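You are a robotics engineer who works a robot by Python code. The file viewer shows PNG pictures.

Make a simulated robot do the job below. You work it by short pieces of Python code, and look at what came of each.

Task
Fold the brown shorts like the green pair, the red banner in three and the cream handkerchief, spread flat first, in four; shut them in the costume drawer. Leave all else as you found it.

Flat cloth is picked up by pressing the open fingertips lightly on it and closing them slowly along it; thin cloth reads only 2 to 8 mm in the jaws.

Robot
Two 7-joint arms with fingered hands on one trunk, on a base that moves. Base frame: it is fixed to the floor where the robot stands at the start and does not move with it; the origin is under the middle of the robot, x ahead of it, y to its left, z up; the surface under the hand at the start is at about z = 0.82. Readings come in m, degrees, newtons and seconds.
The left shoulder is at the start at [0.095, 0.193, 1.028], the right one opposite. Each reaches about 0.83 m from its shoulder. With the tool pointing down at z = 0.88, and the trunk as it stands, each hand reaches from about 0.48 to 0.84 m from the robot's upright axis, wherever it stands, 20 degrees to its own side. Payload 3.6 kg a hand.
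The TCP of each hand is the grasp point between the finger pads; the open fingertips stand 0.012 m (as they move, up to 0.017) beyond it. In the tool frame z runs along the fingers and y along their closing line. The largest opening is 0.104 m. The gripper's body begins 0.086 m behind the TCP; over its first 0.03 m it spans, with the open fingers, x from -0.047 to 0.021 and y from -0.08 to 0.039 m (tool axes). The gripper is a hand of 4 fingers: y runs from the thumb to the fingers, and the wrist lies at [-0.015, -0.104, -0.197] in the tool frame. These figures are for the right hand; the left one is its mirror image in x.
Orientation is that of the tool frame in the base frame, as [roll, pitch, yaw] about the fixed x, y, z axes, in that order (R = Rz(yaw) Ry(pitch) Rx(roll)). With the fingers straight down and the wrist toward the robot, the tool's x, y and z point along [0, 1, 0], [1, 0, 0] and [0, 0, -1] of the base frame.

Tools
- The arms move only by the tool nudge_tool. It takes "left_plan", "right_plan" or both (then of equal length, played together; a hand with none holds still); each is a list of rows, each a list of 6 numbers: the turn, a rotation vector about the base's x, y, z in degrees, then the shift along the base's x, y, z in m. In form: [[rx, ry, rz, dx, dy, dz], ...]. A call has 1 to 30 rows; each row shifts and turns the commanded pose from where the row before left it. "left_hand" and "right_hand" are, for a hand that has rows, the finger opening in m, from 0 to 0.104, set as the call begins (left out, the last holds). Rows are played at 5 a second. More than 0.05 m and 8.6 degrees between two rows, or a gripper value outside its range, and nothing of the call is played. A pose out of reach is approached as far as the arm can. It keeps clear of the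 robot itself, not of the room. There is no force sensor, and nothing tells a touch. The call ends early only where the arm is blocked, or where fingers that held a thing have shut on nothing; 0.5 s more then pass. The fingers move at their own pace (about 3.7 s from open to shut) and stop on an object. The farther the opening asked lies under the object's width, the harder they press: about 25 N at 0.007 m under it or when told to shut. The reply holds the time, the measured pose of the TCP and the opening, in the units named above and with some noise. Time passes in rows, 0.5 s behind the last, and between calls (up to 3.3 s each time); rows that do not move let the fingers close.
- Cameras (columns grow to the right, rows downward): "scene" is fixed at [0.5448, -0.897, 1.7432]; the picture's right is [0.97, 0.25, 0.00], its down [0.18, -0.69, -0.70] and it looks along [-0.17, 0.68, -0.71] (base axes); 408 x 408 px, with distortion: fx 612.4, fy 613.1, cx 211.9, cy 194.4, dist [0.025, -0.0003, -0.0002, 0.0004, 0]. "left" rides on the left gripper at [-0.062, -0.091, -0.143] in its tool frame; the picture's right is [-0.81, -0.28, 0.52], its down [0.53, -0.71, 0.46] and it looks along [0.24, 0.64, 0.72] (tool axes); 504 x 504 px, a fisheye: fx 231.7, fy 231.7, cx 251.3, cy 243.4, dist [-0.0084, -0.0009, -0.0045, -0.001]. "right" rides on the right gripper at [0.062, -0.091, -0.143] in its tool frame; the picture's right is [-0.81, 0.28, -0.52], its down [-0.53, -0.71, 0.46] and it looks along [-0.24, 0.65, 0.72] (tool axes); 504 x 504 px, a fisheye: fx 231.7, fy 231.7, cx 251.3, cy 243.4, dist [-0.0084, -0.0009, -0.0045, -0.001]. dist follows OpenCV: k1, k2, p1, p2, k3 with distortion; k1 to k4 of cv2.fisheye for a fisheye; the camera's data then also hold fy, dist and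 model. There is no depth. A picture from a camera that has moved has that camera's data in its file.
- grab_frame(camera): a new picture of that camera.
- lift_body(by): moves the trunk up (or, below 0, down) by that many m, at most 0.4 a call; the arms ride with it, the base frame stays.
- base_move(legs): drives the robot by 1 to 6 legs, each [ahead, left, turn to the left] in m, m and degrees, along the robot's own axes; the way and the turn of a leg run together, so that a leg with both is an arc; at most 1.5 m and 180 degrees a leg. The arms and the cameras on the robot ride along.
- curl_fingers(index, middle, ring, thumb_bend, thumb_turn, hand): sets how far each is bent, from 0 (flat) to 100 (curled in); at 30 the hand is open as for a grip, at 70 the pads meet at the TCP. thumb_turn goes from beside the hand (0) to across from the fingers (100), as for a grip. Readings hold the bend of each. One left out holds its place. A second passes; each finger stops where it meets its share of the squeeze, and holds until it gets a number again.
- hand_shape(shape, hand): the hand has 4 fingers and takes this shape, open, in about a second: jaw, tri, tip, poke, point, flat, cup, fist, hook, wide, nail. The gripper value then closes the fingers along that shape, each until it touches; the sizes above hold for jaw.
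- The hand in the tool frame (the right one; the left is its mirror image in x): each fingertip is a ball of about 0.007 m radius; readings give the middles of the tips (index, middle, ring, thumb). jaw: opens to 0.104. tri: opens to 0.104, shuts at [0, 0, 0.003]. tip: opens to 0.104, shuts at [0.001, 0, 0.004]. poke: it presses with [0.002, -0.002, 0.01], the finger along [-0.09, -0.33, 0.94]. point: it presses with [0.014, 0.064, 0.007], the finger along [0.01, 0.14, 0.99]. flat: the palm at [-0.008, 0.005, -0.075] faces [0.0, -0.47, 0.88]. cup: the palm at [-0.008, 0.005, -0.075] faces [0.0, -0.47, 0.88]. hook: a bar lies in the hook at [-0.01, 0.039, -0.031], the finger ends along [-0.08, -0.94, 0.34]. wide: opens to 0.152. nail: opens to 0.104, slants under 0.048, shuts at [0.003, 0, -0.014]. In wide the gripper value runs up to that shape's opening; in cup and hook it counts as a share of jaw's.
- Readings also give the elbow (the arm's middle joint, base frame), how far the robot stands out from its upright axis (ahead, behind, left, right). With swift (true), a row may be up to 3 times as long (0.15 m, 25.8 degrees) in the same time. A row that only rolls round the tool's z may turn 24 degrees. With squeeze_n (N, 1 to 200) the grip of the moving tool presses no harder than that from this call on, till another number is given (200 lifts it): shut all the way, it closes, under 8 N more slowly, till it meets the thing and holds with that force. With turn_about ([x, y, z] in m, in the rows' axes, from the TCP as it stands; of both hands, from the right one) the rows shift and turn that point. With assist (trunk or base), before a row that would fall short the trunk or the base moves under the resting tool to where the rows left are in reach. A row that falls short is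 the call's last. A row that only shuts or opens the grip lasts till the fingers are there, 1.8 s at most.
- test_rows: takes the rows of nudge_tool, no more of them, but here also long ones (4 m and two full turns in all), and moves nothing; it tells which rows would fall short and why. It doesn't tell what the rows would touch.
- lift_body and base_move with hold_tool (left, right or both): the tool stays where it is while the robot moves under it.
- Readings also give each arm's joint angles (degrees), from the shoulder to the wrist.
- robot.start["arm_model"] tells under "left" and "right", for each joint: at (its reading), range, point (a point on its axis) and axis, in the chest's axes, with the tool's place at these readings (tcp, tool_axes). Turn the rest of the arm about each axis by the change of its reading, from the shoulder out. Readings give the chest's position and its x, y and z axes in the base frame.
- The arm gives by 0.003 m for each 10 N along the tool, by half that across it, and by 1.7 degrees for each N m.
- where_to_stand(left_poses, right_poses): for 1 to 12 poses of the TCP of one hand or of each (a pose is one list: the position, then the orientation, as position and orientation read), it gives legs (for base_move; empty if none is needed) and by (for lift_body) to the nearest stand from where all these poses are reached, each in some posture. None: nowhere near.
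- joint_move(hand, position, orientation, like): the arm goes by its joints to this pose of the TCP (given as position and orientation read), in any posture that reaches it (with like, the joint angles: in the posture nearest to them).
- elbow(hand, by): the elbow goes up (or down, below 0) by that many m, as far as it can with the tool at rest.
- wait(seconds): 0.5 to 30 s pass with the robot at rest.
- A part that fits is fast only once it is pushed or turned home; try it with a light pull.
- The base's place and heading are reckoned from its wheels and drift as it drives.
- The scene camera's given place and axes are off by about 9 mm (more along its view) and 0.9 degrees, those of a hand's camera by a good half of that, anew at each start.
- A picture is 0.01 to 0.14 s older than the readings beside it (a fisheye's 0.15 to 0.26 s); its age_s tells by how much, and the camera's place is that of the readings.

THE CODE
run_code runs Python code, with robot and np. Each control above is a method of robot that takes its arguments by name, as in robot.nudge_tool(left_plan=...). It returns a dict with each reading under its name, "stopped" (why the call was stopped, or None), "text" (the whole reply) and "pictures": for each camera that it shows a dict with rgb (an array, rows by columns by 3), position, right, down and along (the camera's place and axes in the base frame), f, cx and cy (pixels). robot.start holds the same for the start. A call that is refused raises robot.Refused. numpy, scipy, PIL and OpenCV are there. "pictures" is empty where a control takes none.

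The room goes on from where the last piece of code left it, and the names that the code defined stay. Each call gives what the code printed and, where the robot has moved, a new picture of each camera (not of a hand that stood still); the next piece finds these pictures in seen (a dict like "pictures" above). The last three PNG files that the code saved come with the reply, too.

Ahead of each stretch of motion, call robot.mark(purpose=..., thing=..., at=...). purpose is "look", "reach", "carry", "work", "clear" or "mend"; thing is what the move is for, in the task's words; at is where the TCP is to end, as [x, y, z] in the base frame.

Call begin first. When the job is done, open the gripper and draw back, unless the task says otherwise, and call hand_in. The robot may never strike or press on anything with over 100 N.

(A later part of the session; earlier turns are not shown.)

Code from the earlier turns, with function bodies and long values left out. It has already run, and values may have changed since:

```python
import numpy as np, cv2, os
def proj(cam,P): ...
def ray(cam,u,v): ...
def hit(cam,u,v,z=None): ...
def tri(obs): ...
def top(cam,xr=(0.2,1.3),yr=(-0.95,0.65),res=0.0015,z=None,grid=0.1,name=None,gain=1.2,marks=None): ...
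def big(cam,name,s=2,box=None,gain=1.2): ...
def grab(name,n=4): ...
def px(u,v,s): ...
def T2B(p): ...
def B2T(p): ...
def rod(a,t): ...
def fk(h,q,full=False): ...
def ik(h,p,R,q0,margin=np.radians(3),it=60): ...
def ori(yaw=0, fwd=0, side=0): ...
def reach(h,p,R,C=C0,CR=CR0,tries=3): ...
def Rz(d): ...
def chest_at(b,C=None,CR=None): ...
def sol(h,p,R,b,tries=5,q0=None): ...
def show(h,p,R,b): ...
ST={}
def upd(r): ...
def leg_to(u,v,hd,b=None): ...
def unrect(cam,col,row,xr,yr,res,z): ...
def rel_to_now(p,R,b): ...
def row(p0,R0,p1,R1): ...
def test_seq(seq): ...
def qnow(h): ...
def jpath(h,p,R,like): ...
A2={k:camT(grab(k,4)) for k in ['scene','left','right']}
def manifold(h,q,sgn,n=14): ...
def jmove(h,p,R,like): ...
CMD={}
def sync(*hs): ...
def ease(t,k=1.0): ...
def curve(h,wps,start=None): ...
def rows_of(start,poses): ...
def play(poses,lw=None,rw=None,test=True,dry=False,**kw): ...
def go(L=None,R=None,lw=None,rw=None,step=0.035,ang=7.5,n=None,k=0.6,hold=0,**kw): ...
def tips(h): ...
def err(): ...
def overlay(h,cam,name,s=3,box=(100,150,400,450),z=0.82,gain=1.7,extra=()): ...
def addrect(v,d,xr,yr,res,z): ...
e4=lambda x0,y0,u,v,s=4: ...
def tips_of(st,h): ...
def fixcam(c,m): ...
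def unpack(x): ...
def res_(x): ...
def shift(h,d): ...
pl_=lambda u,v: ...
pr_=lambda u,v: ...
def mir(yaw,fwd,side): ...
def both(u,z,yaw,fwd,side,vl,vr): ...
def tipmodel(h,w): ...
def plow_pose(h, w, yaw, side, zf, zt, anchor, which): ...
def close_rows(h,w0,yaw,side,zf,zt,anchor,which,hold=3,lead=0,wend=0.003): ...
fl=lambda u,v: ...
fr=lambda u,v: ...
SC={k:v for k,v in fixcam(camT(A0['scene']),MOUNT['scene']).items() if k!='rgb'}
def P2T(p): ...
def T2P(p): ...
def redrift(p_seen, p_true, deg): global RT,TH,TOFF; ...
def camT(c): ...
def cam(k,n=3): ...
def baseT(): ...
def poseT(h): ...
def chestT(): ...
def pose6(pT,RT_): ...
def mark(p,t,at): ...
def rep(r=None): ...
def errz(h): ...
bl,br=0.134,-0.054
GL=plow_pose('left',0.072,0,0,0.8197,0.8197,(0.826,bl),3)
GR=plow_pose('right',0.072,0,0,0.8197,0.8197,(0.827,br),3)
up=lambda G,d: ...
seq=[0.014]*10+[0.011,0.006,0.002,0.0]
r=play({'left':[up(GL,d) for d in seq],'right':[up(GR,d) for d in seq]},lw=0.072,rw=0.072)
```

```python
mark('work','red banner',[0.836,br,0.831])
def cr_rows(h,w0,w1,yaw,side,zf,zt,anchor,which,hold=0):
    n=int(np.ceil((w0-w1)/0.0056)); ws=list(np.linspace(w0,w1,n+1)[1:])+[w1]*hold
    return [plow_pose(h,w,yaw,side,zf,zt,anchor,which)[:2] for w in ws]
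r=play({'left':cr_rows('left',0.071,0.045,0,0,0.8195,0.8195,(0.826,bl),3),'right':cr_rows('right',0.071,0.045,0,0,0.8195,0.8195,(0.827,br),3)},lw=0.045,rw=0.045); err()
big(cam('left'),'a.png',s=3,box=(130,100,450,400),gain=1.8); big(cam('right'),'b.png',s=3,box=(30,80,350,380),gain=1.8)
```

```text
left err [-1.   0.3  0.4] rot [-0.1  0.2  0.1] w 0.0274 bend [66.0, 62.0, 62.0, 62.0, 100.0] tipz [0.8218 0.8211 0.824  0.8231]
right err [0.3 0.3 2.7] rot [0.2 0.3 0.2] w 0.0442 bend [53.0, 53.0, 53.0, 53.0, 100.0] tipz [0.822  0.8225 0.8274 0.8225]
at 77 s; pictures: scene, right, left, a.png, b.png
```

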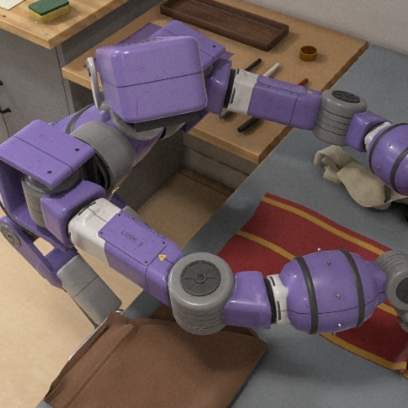

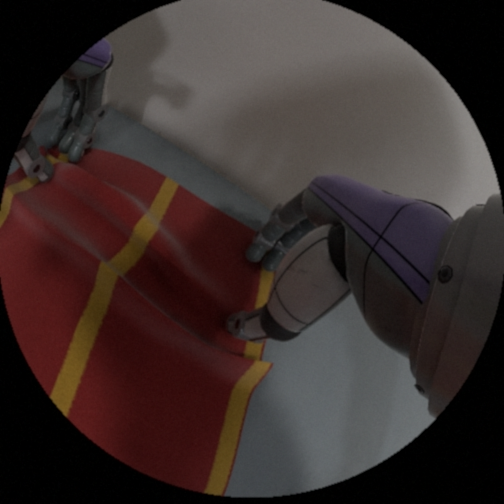

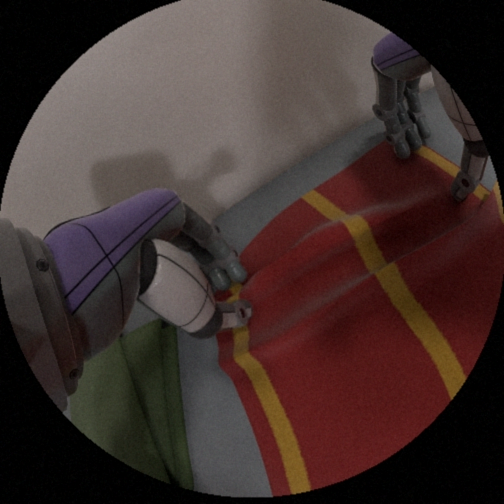

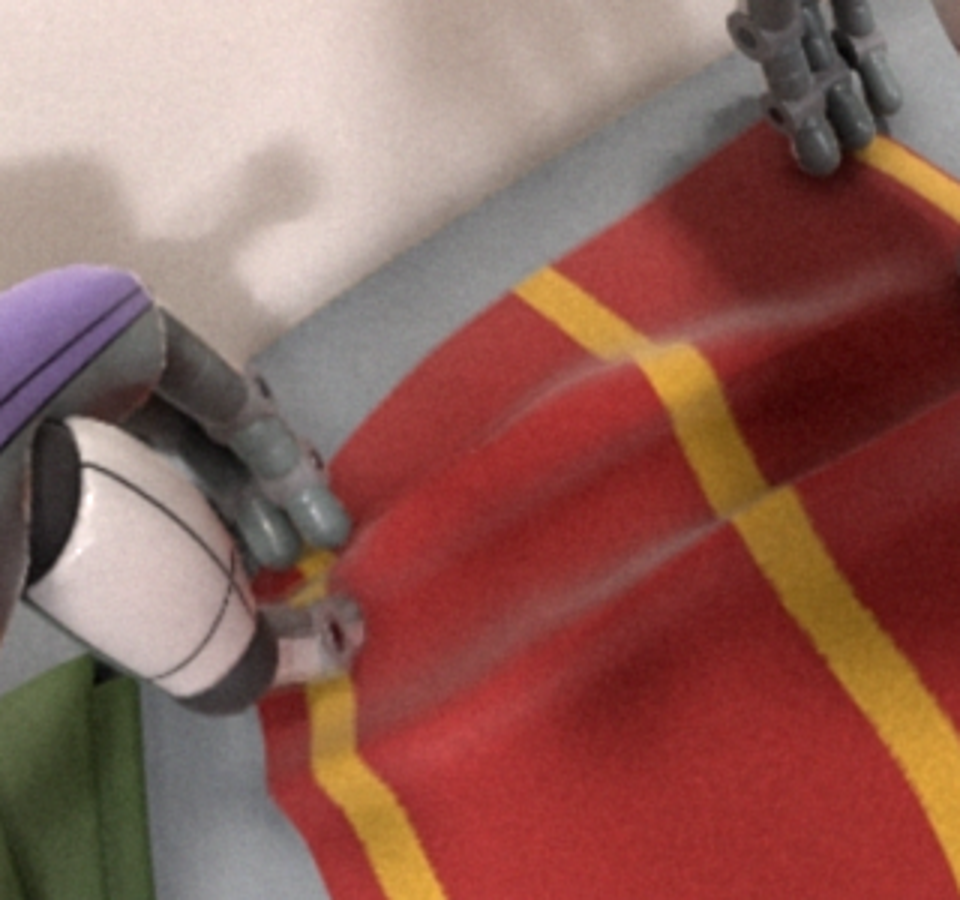

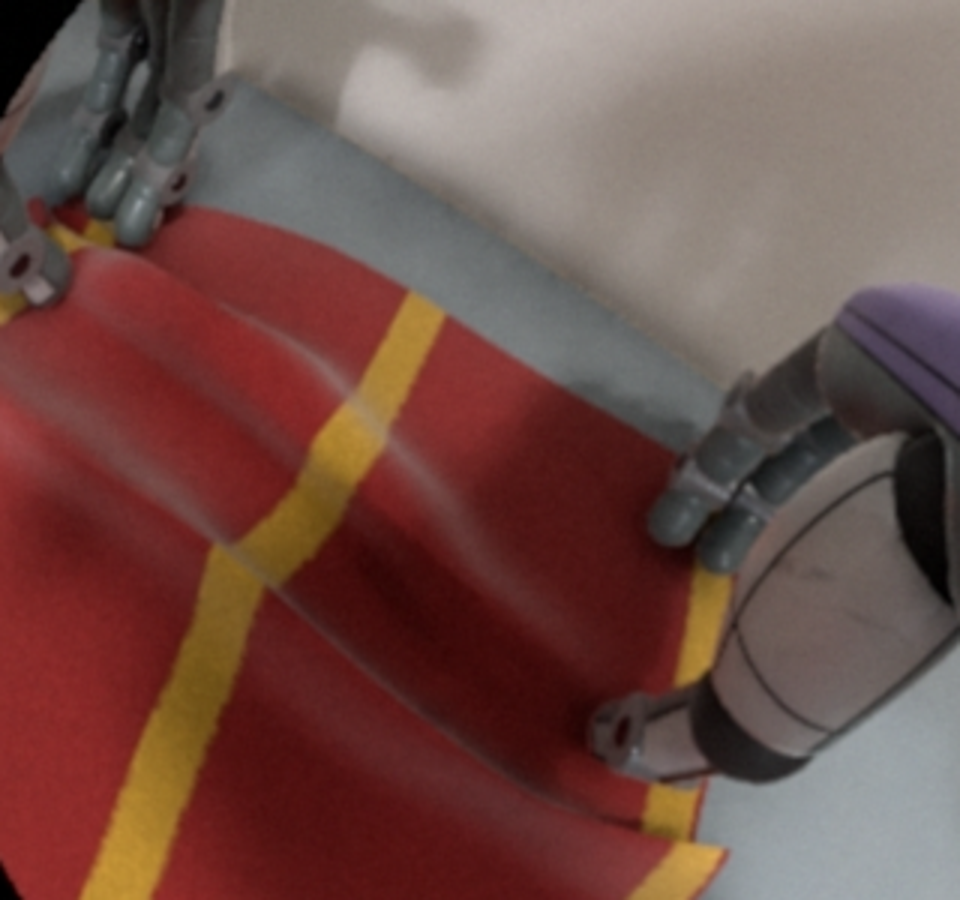

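```python
t0=ST['time_s']
r=go(L=shift('left',[-0.002,0,0]),n=5,k=0,hold=1,lw=0.0); err(); print(ST['time_s']-t0, np.round(tips('left'),3),np.round(tips('right'),3))
big(cam('left'),'a.png',s=3,box=(130,100,504,400),gain=1.8); big(cam('right'),'b.png',s=3,box=(0,80,350,420),gain=1.8)
```

```text
left err [-0.6 -0.5  1.7] rot [-0.2  0.1 -0. ] w 0.0038 bend [70.0, 70.0, 71.0, 68.0, 100.0] tipz [0.8215 0.8218 0.8249 0.8253]
right err [-0.6  0.4  2.6] rot [0.2 0.4 0.2] w 0.044 bend [53.0, 53.0, 53.0, 53.0, 100.0] tipz [0.8219 0.8223 0.8273 0.8224]
2.299999999999997 [[0.861 0.123 0.828]
 [0.861 0.144 0.829]
 [0.857 0.16  0.832]
 [0.85  0.133 0.832]] [[ 0.886 -0.047  0.829]
 [ 0.886 -0.065  0.829]
 [ 0.887 -0.081  0.834]
 [ 0.827 -0.054  0.829]]
at 80 s; pictures: scene, left, a.png, b.png
```

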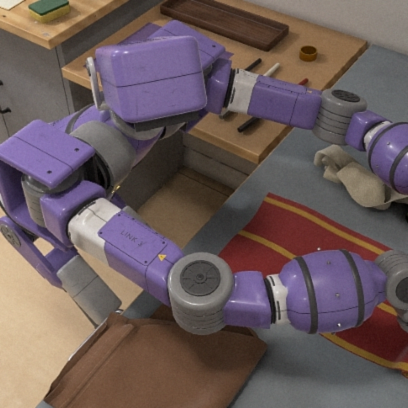

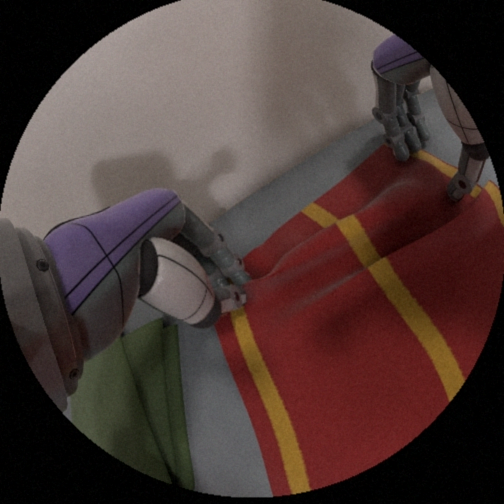

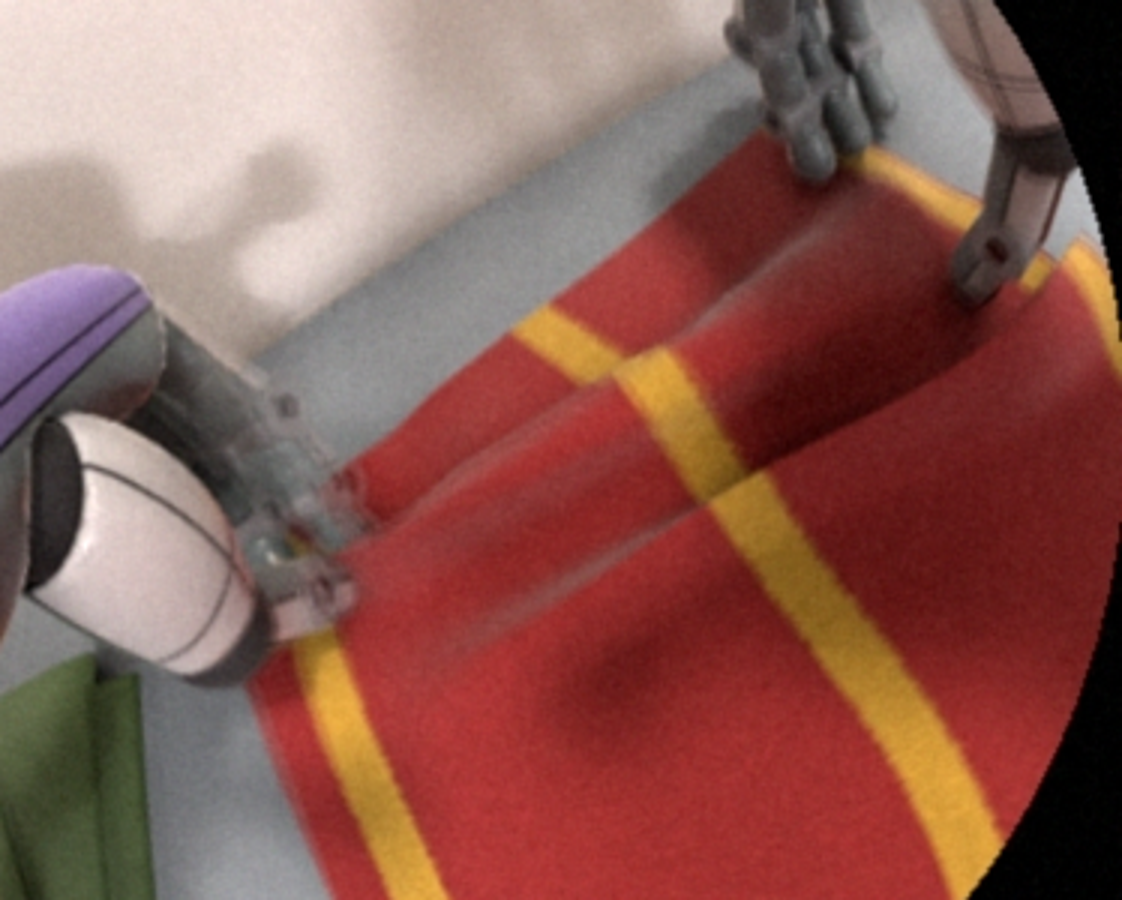

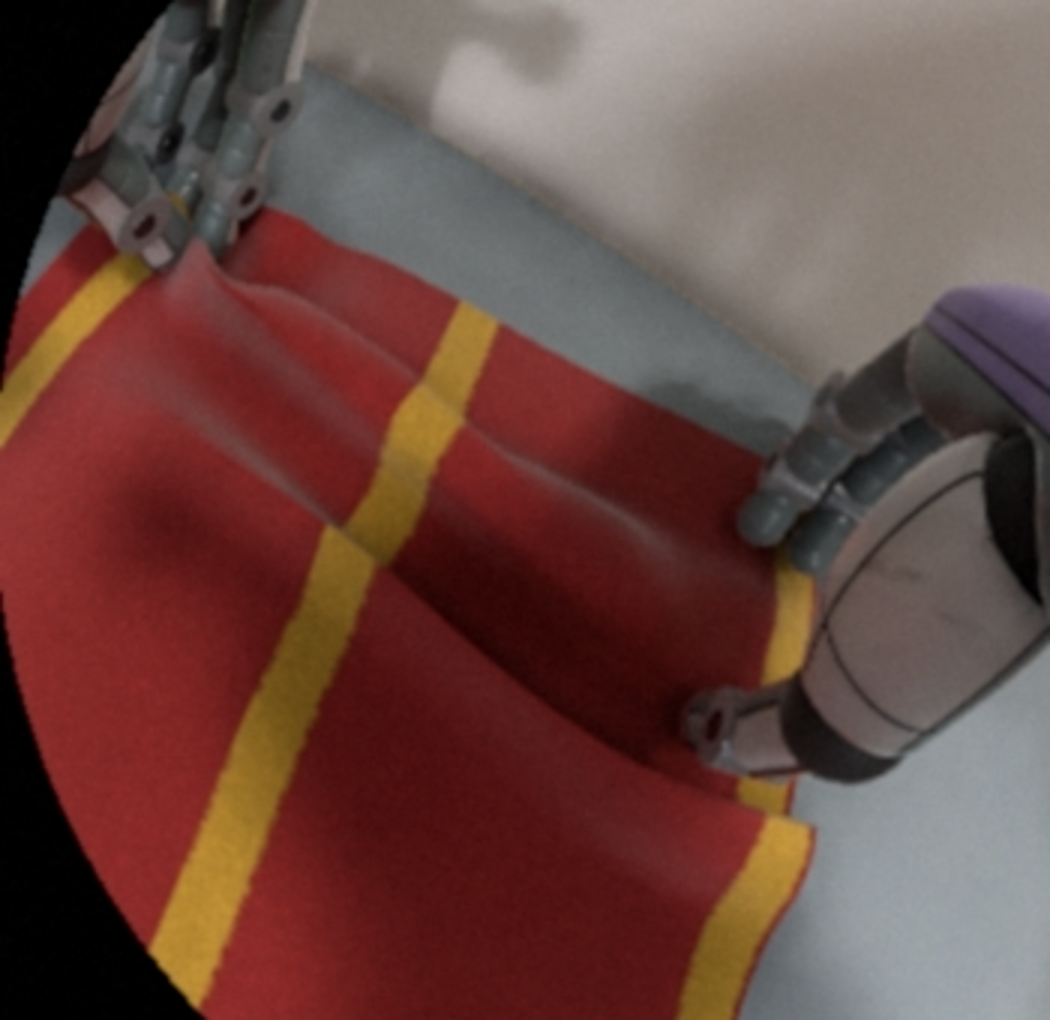

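```python
r=go(R=shift('right',[-0.002,0,0]),n=8,k=0,hold=4,rw=0.0); err(); print(np.round(tips('left'),3),np.round(tips('right'),3))
big(cam('left',1),'a.png',s=3,box=(130,100,504,400),gain=1.8); big(cam('right',1),'b.png',s=3,box=(0,80,350,420),gain=1.8)
```

```text
left err [-0.4 -0.8  3.3] rot [-0.2  0.  -0. ] w 0.0 bend [68.0, 70.0, 72.0, 70.0, 100.0] tipz [0.8221 0.8228 0.8264 0.8261]
right err [0.1 0.2 3.1] rot [-0.1 -0.2  0.2] w 0.0 bend [71.0, 71.0, 72.0, 69.0, 100.0] tipz [0.8219 0.8227 0.8262 0.8232]
[[0.862 0.125 0.829]
 [0.859 0.145 0.83 ]
 [0.854 0.16  0.833]
 [0.851 0.134 0.833]] [[ 0.857 -0.047  0.829]
 [ 0.858 -0.063  0.83 ]
 [ 0.855 -0.081  0.833]
 [ 0.845 -0.053  0.83 ]]
at 84 s; pictures: scene, right, a.png, b.png
```

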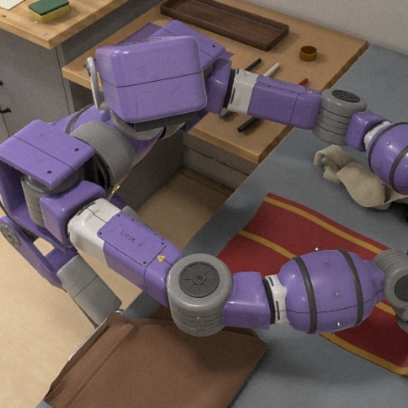

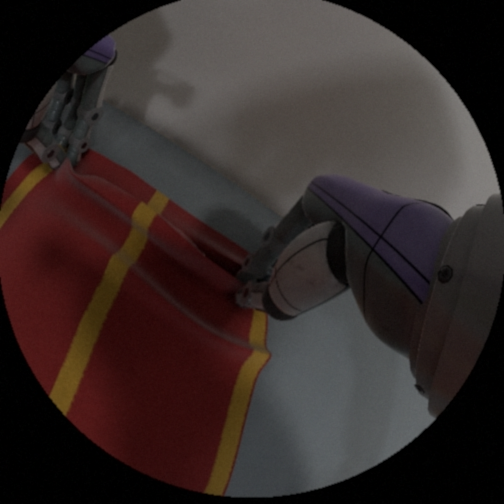

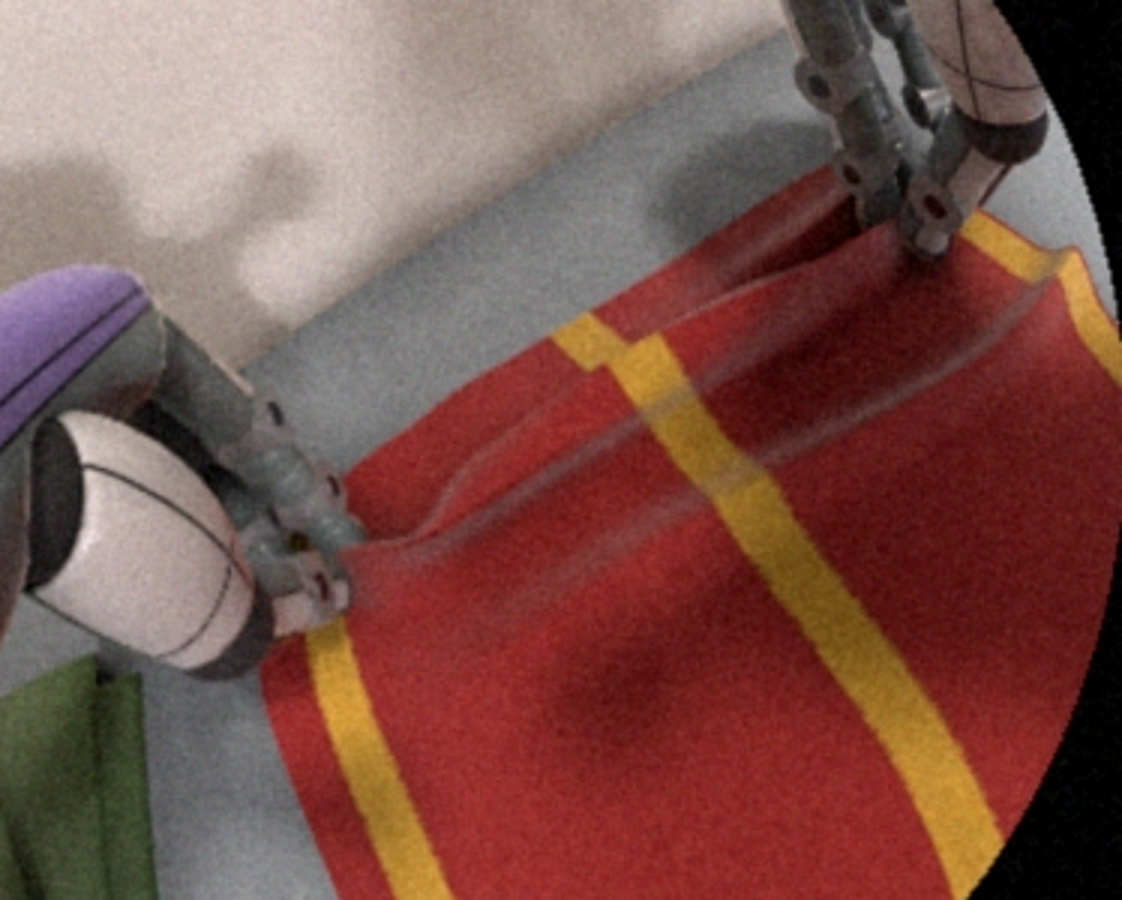

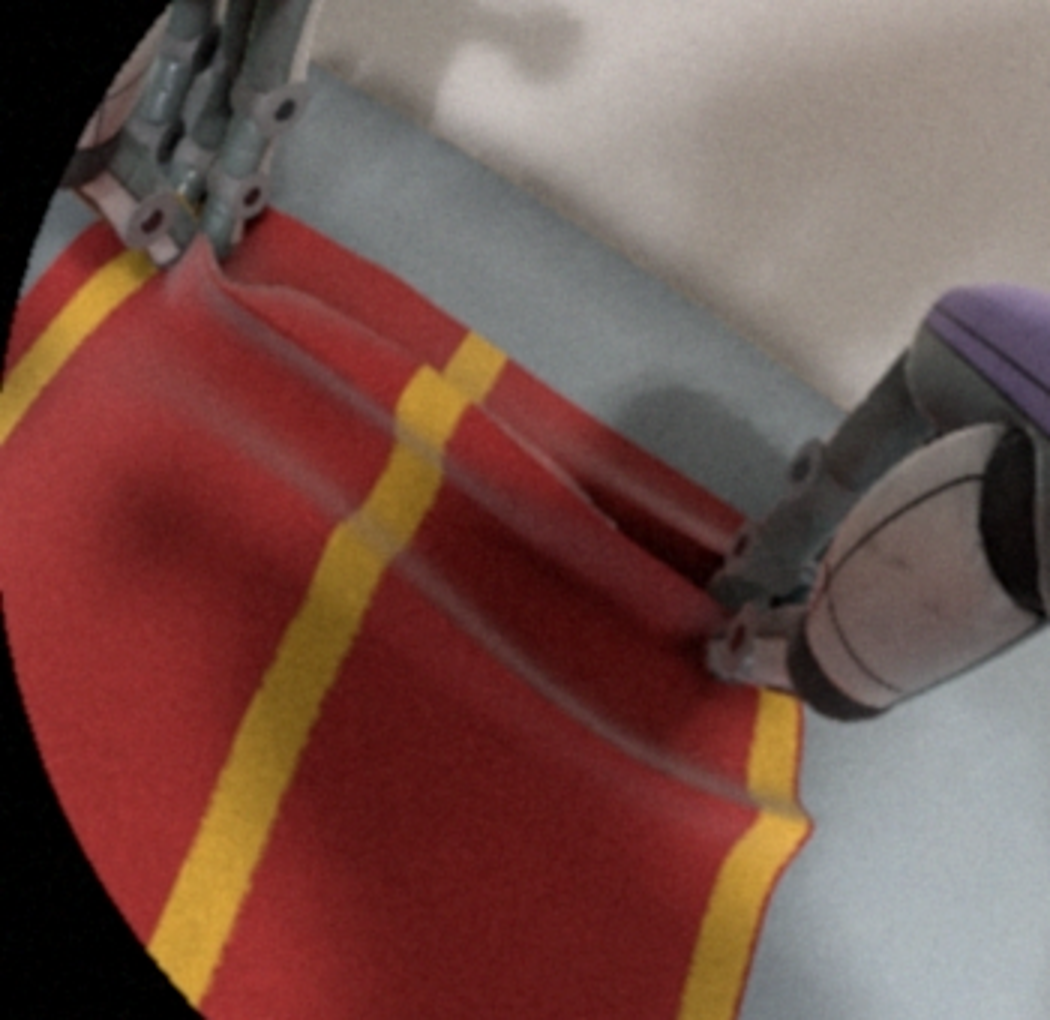

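```python
cs=cam('scene'); top(cs,xr=(0.3,0.85),yr=(-0.2,0.45),res=0.0007,z=0.822,name='a.png',gain=1.3,grid=0.05)
bl,br=CMD['left'][0][1],CMD['right'][0][1]
W=[both(0.855,0.855,0,6,0,bl,br),both(0.85,0.885,0,14,0,bl,br),both(0.838,0.91,0,22,0,bl,br)]
mark('work','red banner',[0.68,br,0.91])
r=go(L=[w[0] for w in W],R=[w[1] for w in W],step=0.022); err()
big(cam('left',1),'b.png',s=2,gain=1.6)
```

```text
left err [-0.6  0.2  0.7] rot [-0.1 -0.   0.2] w 0.0 bend [67.0, 70.0, 72.0, 71.0, 100.0] tipz [0.9024 0.9016 0.9035 0.9022]
right err [0.5 0.  0.7] rot [-0.1 -0.   0.2] w 0.0 bend [71.0, 71.0, 72.0, 69.0, 100.0] tipz [0.9003 0.8996 0.9035 0.8972]
at 86 s; pictures: scene, right, left, a.png, b.png
```

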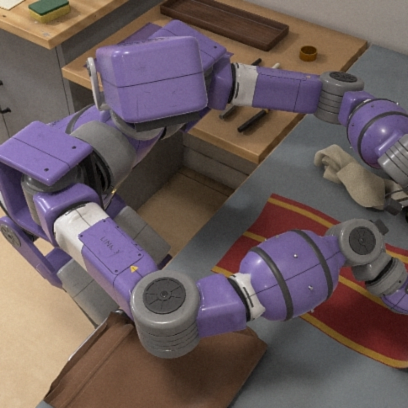

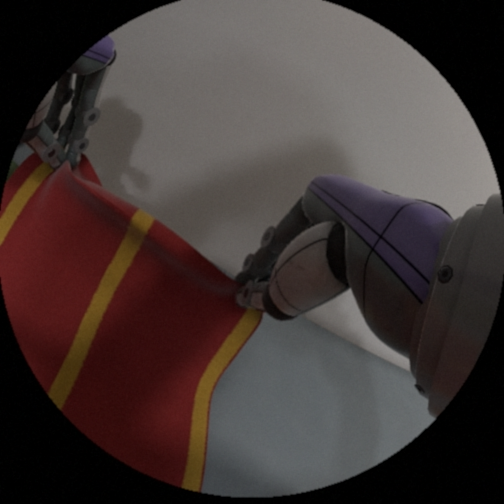

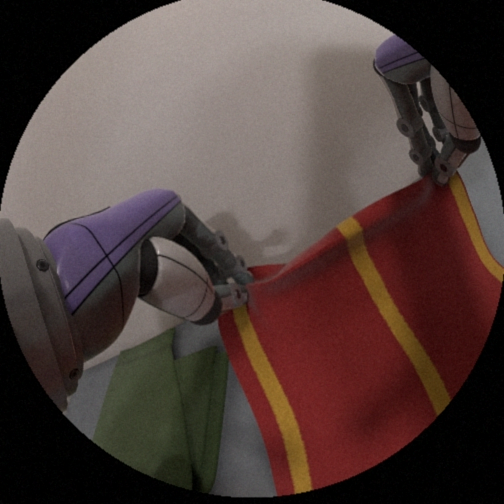

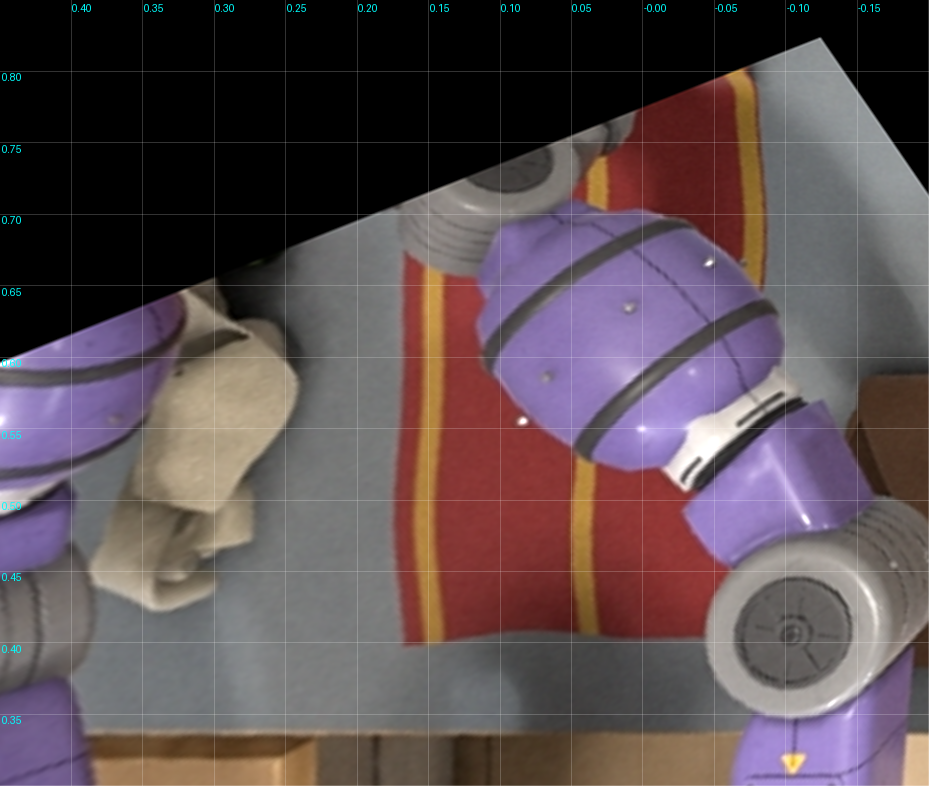

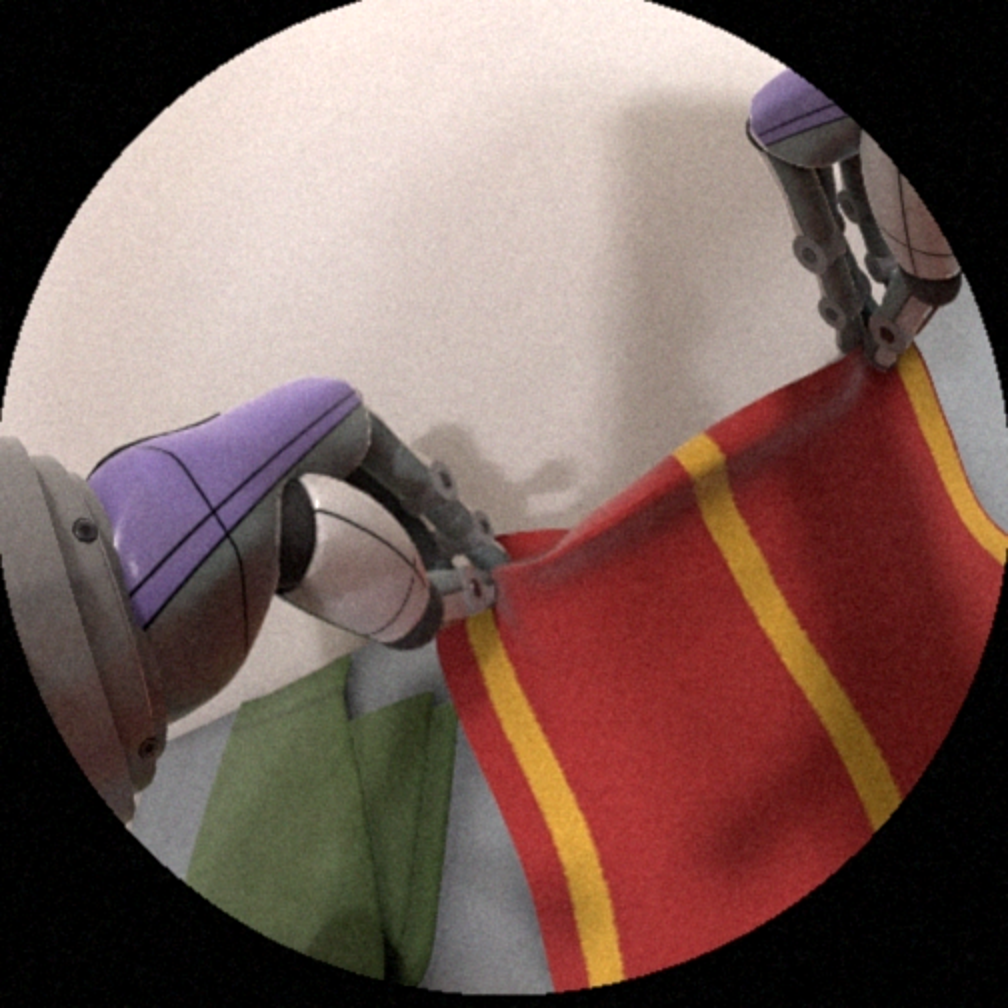

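```python
b=baseT()
r=upd(robot.base_move(legs=[leg_to(b[0]-0.15,b[1],b[2])])); rep(r); sync()
cs=cam('scene'); top(cs,xr=(0.3,0.85),yr=(-0.2,0.45),res=0.0007,z=0.822,name='a.png',gain=1.3,grid=0.05)
```

```text
t 87.5 base [-0.038 -0.026  0.3  ] chest [ 0.041 -0.027  1.041] bow 36.4
left [0.6879 0.133  0.9103] z [ 0.37  0.   -0.93] y [0.93 0.   0.37] w 0.0 q [113.7, 38.0, -66.7, 90.7, 34.9, -66.1, 52.8] elb [0.31 0.34 0.98]
right [ 0.6889 -0.0553  0.9107] z [ 0.37 -0.   -0.93] y [0.93 0.   0.37] w 0.0 q [127.4, 22.7, -86.9, 84.2, 36.2, -68.3, 71.3] elb [ 0.36 -0.31  1.04]
at 88 s; pictures: scene, right, left, a.png
```

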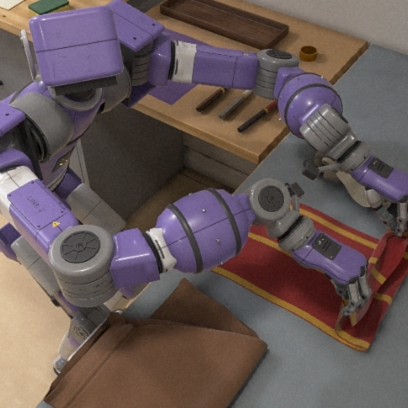

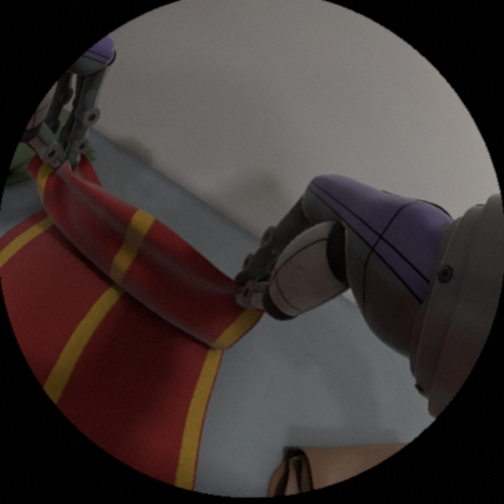

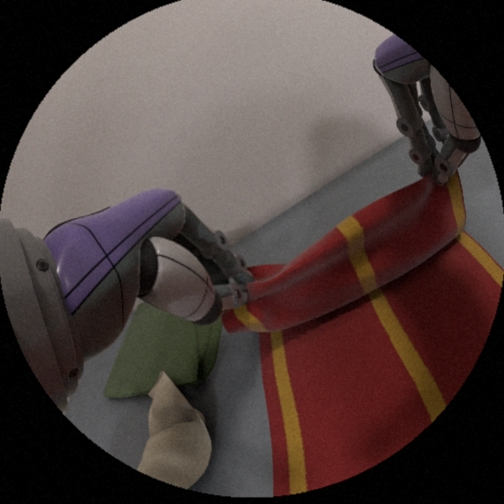

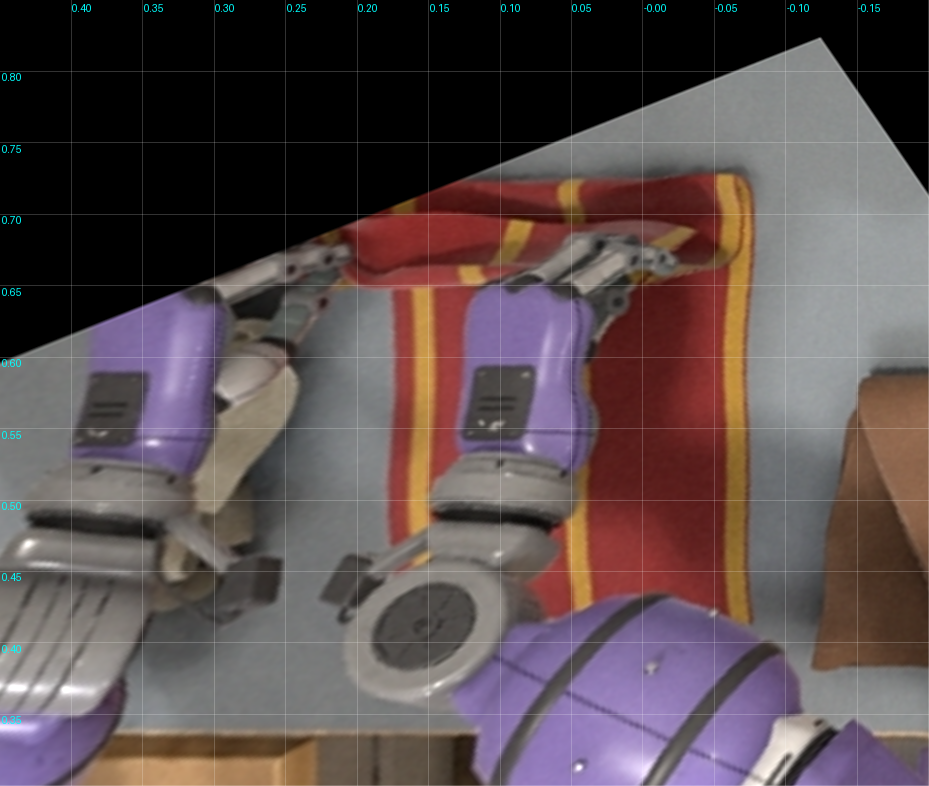

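```python
def stripe(c,v0,us,z=0.822):
    out=[]
    for u in us:
        vs=np.arange(v0-0.02,v0+0.02,0.0005); P=np.c_[np.full_like(vs,u),vs,np.full_like(vs,z)]
        uv=proj(c,P).astype(np.float32); col=cv2.remap(np.ascontiguousarray(c['rgb']),uv[None,:,0],uv[None,:,1],cv2.INTER_LINEAR)[0]
        y=(col[:,1]-col[:,2])/(col.sum(1)+1); y=np.clip(y-0.08,0,None); out.append((y@vs)/y.sum() if y.sum()>0.5 else np.nan)
    return np.array(out)
us=np.arange(0.38,0.74,0.02); c0=dict(SC,rgb=A2['scene']['rgb']); cs=cam('scene',6)
np.set_printoptions(linewidth=200,suppress=True)
print(np.round(us,2))
for v0 in (-0.068,0.04,0.153):
    print('was',np.round(stripe(c0,v0,us)*1000,1)); print('now',np.round(stripe(cs,v0,us)*1000,1))
big(cs,'a.png',s=5,box=(190,170,408,370),gain=1.4); big(cam('right'),'b.png',s=3,box=(0,120,320,504),gain=2.0)
```

```text
[0.38 0.4  0.42 0.44 0.46 0.48 0.5  0.52 0.54 0.56 0.58 0.6  0.62 0.64 0.66 0.68 0.7  0.72]
was [  nan   nan -63.6 -67.  -67.9 -68.5 -68.7 -68.3 -67.8 -68.5 -70.  -72.2 -74.9 -76.6 -77.1 -76.3 -74.9 -73.3]
now [  nan   nan -68.2 -65.  -63.7 -64.  -64.5 -65.1 -65.  -64.3 -63.1 -63.1 -63.7 -65.3 -67.1 -63.8 -64.5 -61.5]
was [40.  42.2 43.9 44.2 43.9 42.2 40.9 39.6 39.4 39.7 39.8 39.  37.6 34.9 33.1 32.2 32.4 33.9]
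now [ nan  nan  nan 43.2 45.8 46.6 41.8 40.4  nan  nan  nan  nan  nan  nan  nan  nan 48.2 51.3]
was [148.5 150.5 152.5 154.2 154.4 153.6 151.7 149.6 148.3 147.7 147.6 147.8 147.4 146.3 144.7 142.9 141.9 139.3]
now [  nan   nan   nan   nan   nan 159.1 157.9 156.7 155.4 154.  152.9 152.7 153.5 154.4   nan   nan   nan   nan]
at 88 s; pictures: a.png, b.png
```

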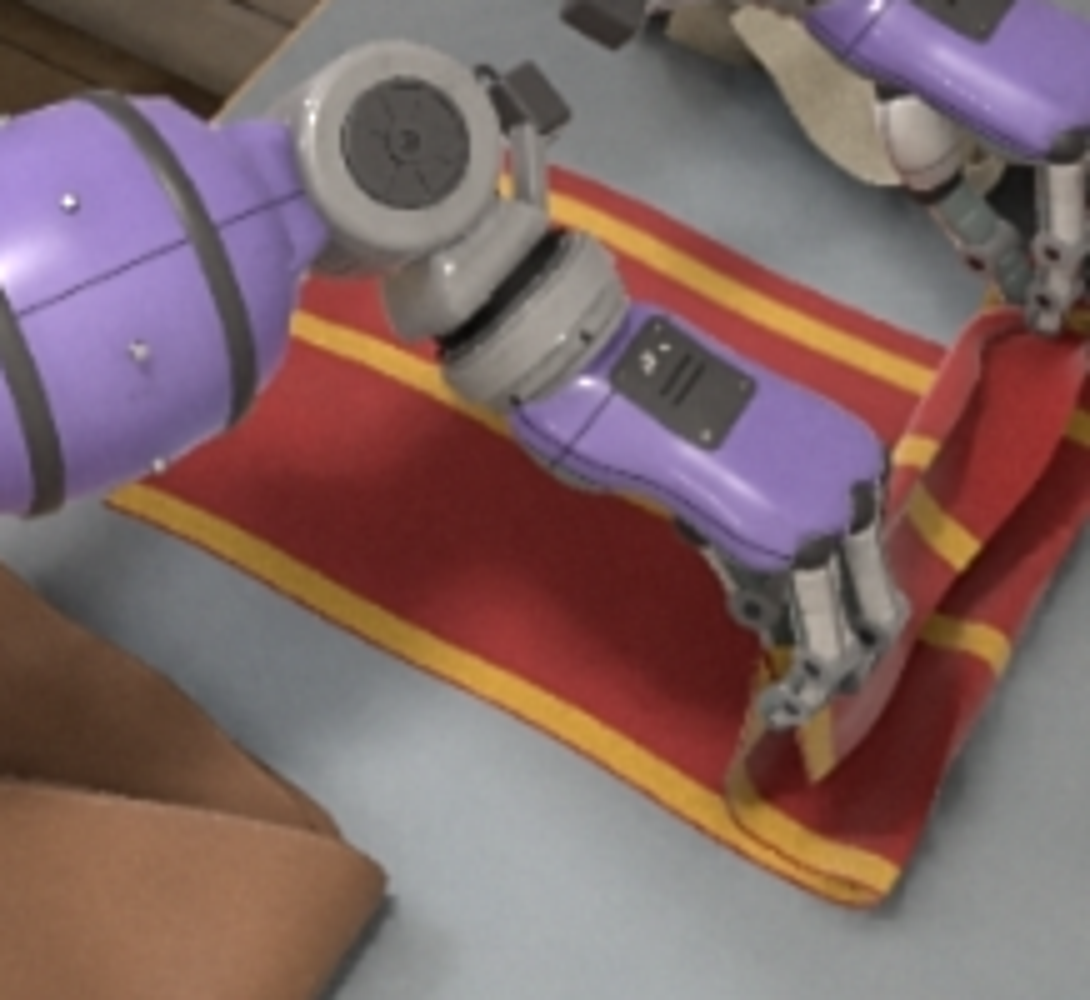

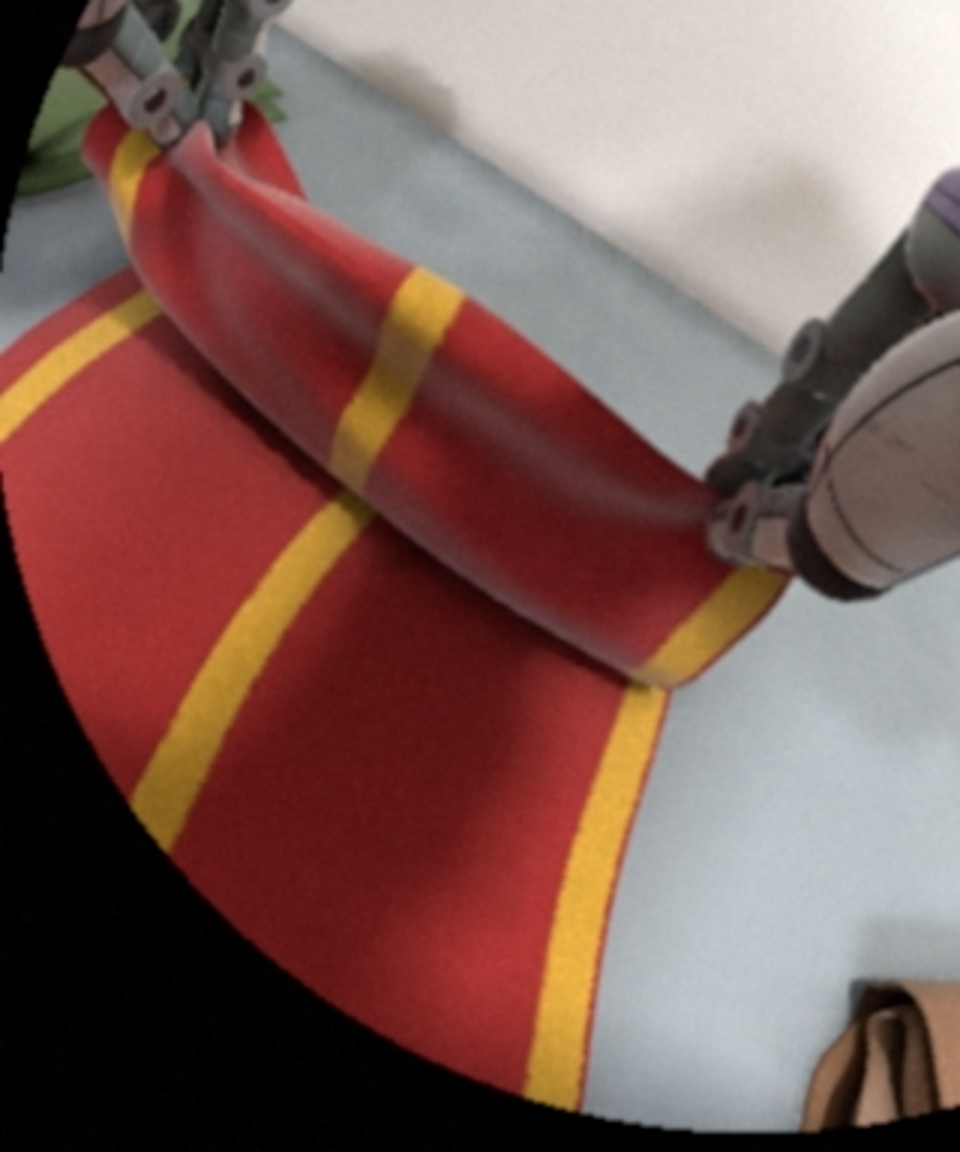

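```python
print(hit(cs,*e4(190,170,105,503,5),0.822),hit(cs,*e4(190,170,885,903,5),0.825))
bl,br=0.137,-0.051
mark('mend','red banner',[0.785,br,0.935])
W=[both(0.715,0.935,0,25,0,bl,br),both(0.755,0.943,0,28,0,bl,br),both(0.79,0.937,0,30,0,bl,br)]
r=go(L=[w[0] for w in W],R=[w[1] for w in W],step=0.022); err()
cs=cam('scene'); big(cs,'a.png',s=5,box=(190,170,408,390),gain=1.4); big(cam('right'),'b.png',s=2.5,box=(0,120,320,504),gain=2.0)
```

```text
[ 0.41426222 -0.07562477  0.822     ] [ 0.72942278 -0.06847866  0.825     ]
left err [ 1.2 -0.1 -0.4] rot [-0.2  0.2  0.1] w 0.0 bend [66.0, 70.0, 72.0, 71.0, 100.0] tipz [0.9296 0.9282 0.9293 0.9273]
right err [ 0.8  0.7 -0.8] rot [-0.   0.2  0.1] w 0.0 bend [71.0, 71.0, 72.0, 69.0, 100.0] tipz [0.9262 0.9256 0.929  0.9217]
at 90 s; pictures: scene, right, left, a.png, b.png
```

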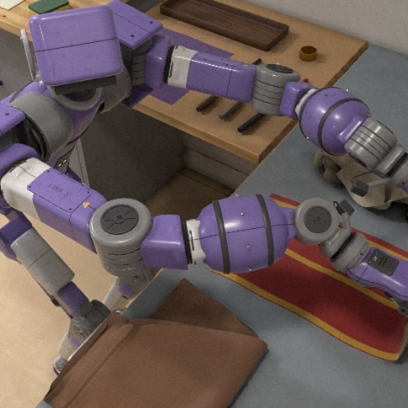

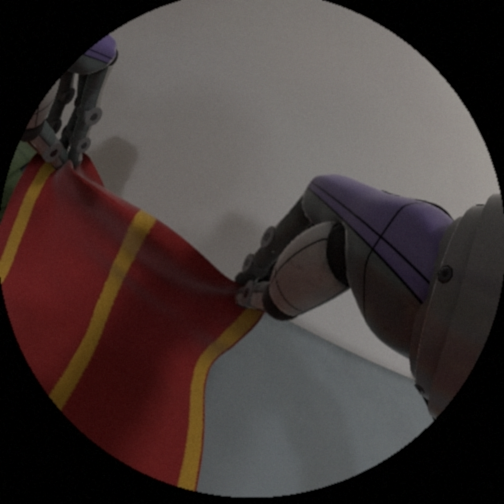

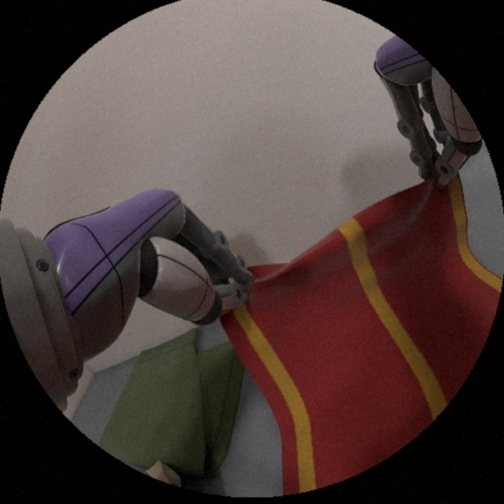

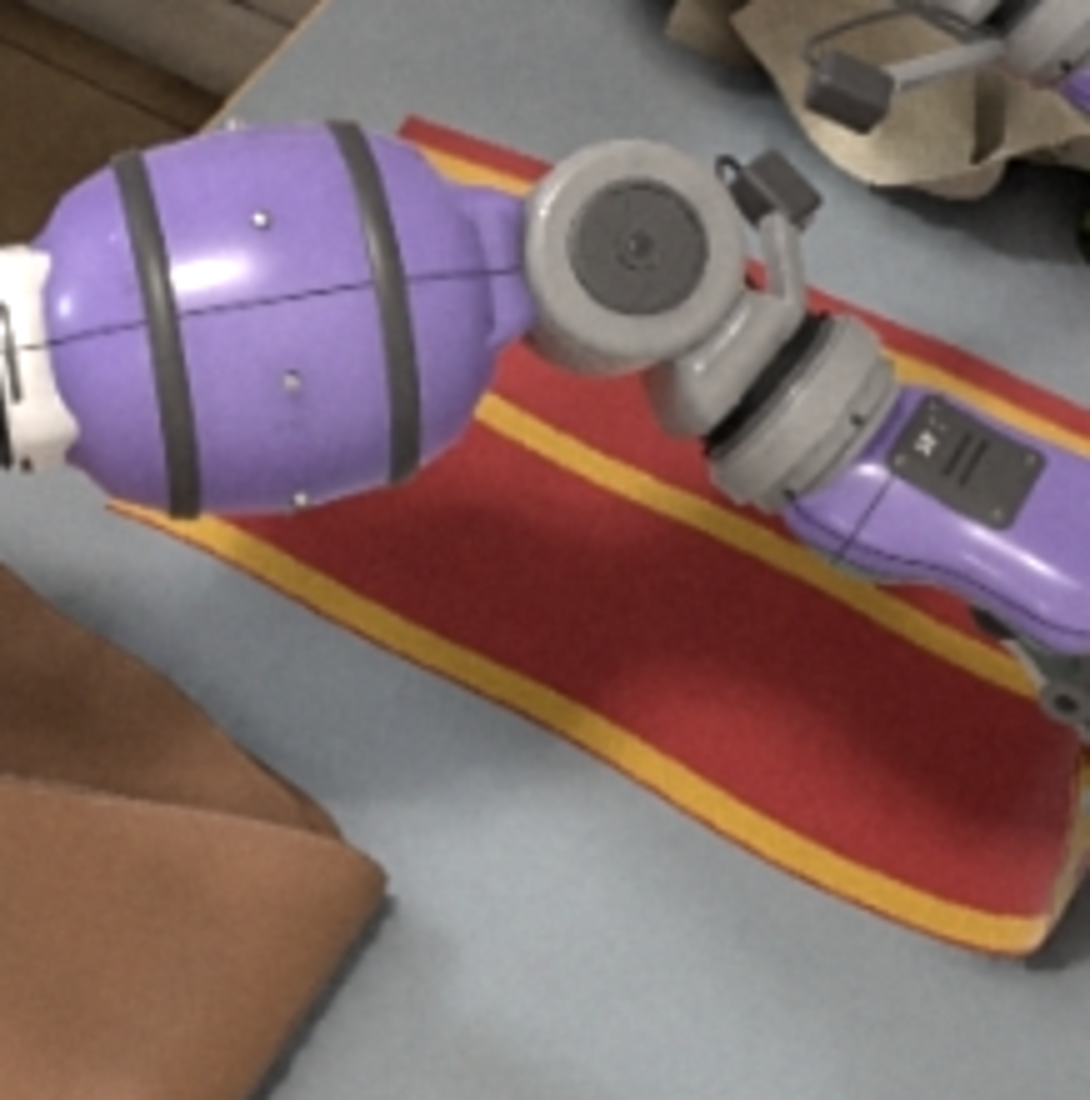

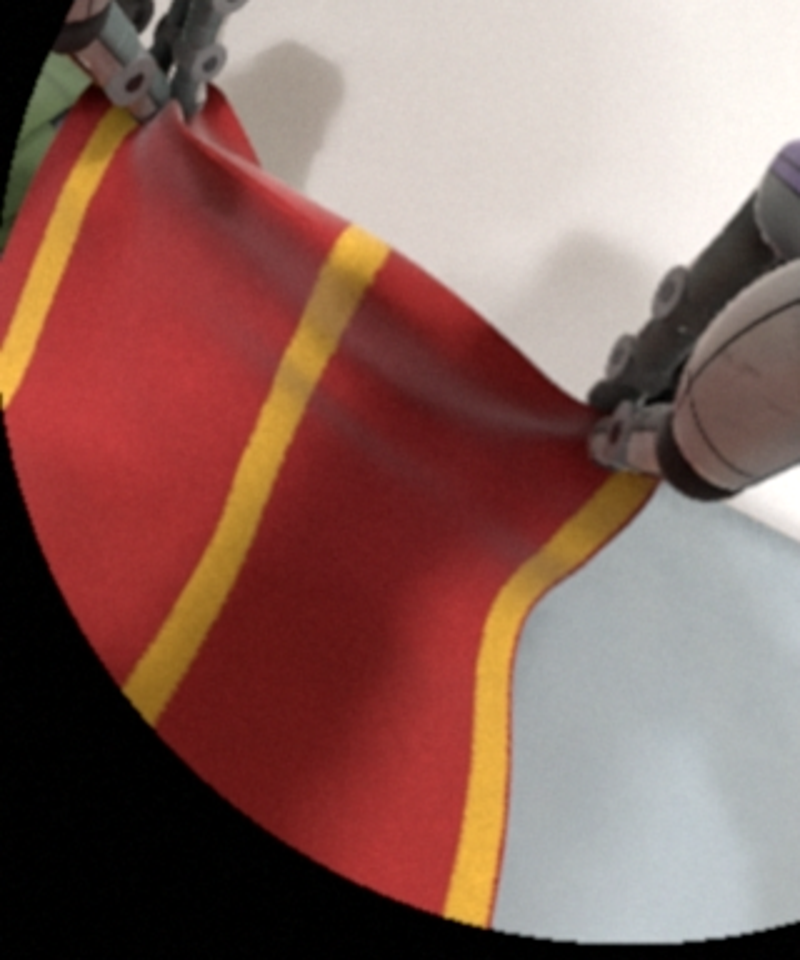

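```python
mark('work','red banner',[0.667,br,0.843])
W=[both(0.762,0.91,0,36,0,bl,br),both(0.725,0.876,0,44,0,bl,br),both(0.69,0.851,0,48,0,bl,br),both(0.667,0.843,0,48,0,bl,br)]
r=go(L=[w[0] for w in W],R=[w[1] for w in W],step=0.018); err()
cs=cam('scene'); big(cs,'a.png',s=5,box=(190,170,408,390),gain=1.4); top(cs,xr=(0.3,0.85),yr=(-0.2,0.45),res=0.0007,z=0.825,name='b.png',gain=1.3,grid=0.05)
```

```text
STOPPED stopped in row 11 (left hand): the arm was blocked; the commanded pose is now the measured one
time_s: 93.8
left_position: [0.7025, -0.1244, 0.8608]
left_orientation: [131.8, 0.1, 68.9]
left_width: 0.0
left_shape: jaw
left_bend: [66.0, 70.0, 72.0, 71.0, 100.0]
left_fingertips: [[-0.0093, 0.0083, 0.0048], [0.0083, 0.0065, 0.0053], [0.0275, -0.0004, 0.0], [-0.0021, -0.0024, 0.0013]]
left_joint angles: [93.4, 41.2, -64.7, 97.1, -13.4, -50.1, 79.6]
left_elbow: [0.384, 0.23, 0.902]
right_position: [0.6315, -0.3003, 0.855]
right_orientation: [132.6, -0.1, 68.7]
right_width: 0.0
right_shape: jaw
right_bend: [71.0, 71.0, 72.0, 69.0, 100.0]
right_fingertips: [[0.0069, 0.0011, 0.0041], [-0.0081, 
left err [30.7  3.1 17.8] rot [-0.1 -0.2  0.3] w 0.0 bend [66.0, 70.0, 72.0, 71.0, 100.0] tipz [0.8568 0.8551 0.8535 0.8511]
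right err [28.7  1.4 12. ] rot [0.1 0.6 0.1] w 0.0 bend [71.0, 71.0, 72.0, 69.0, 100.0] tipz [0.846  0.8459 0.8477 0.8381]
at 94 s; pictures: scene, right, left, a.png, b.png
```

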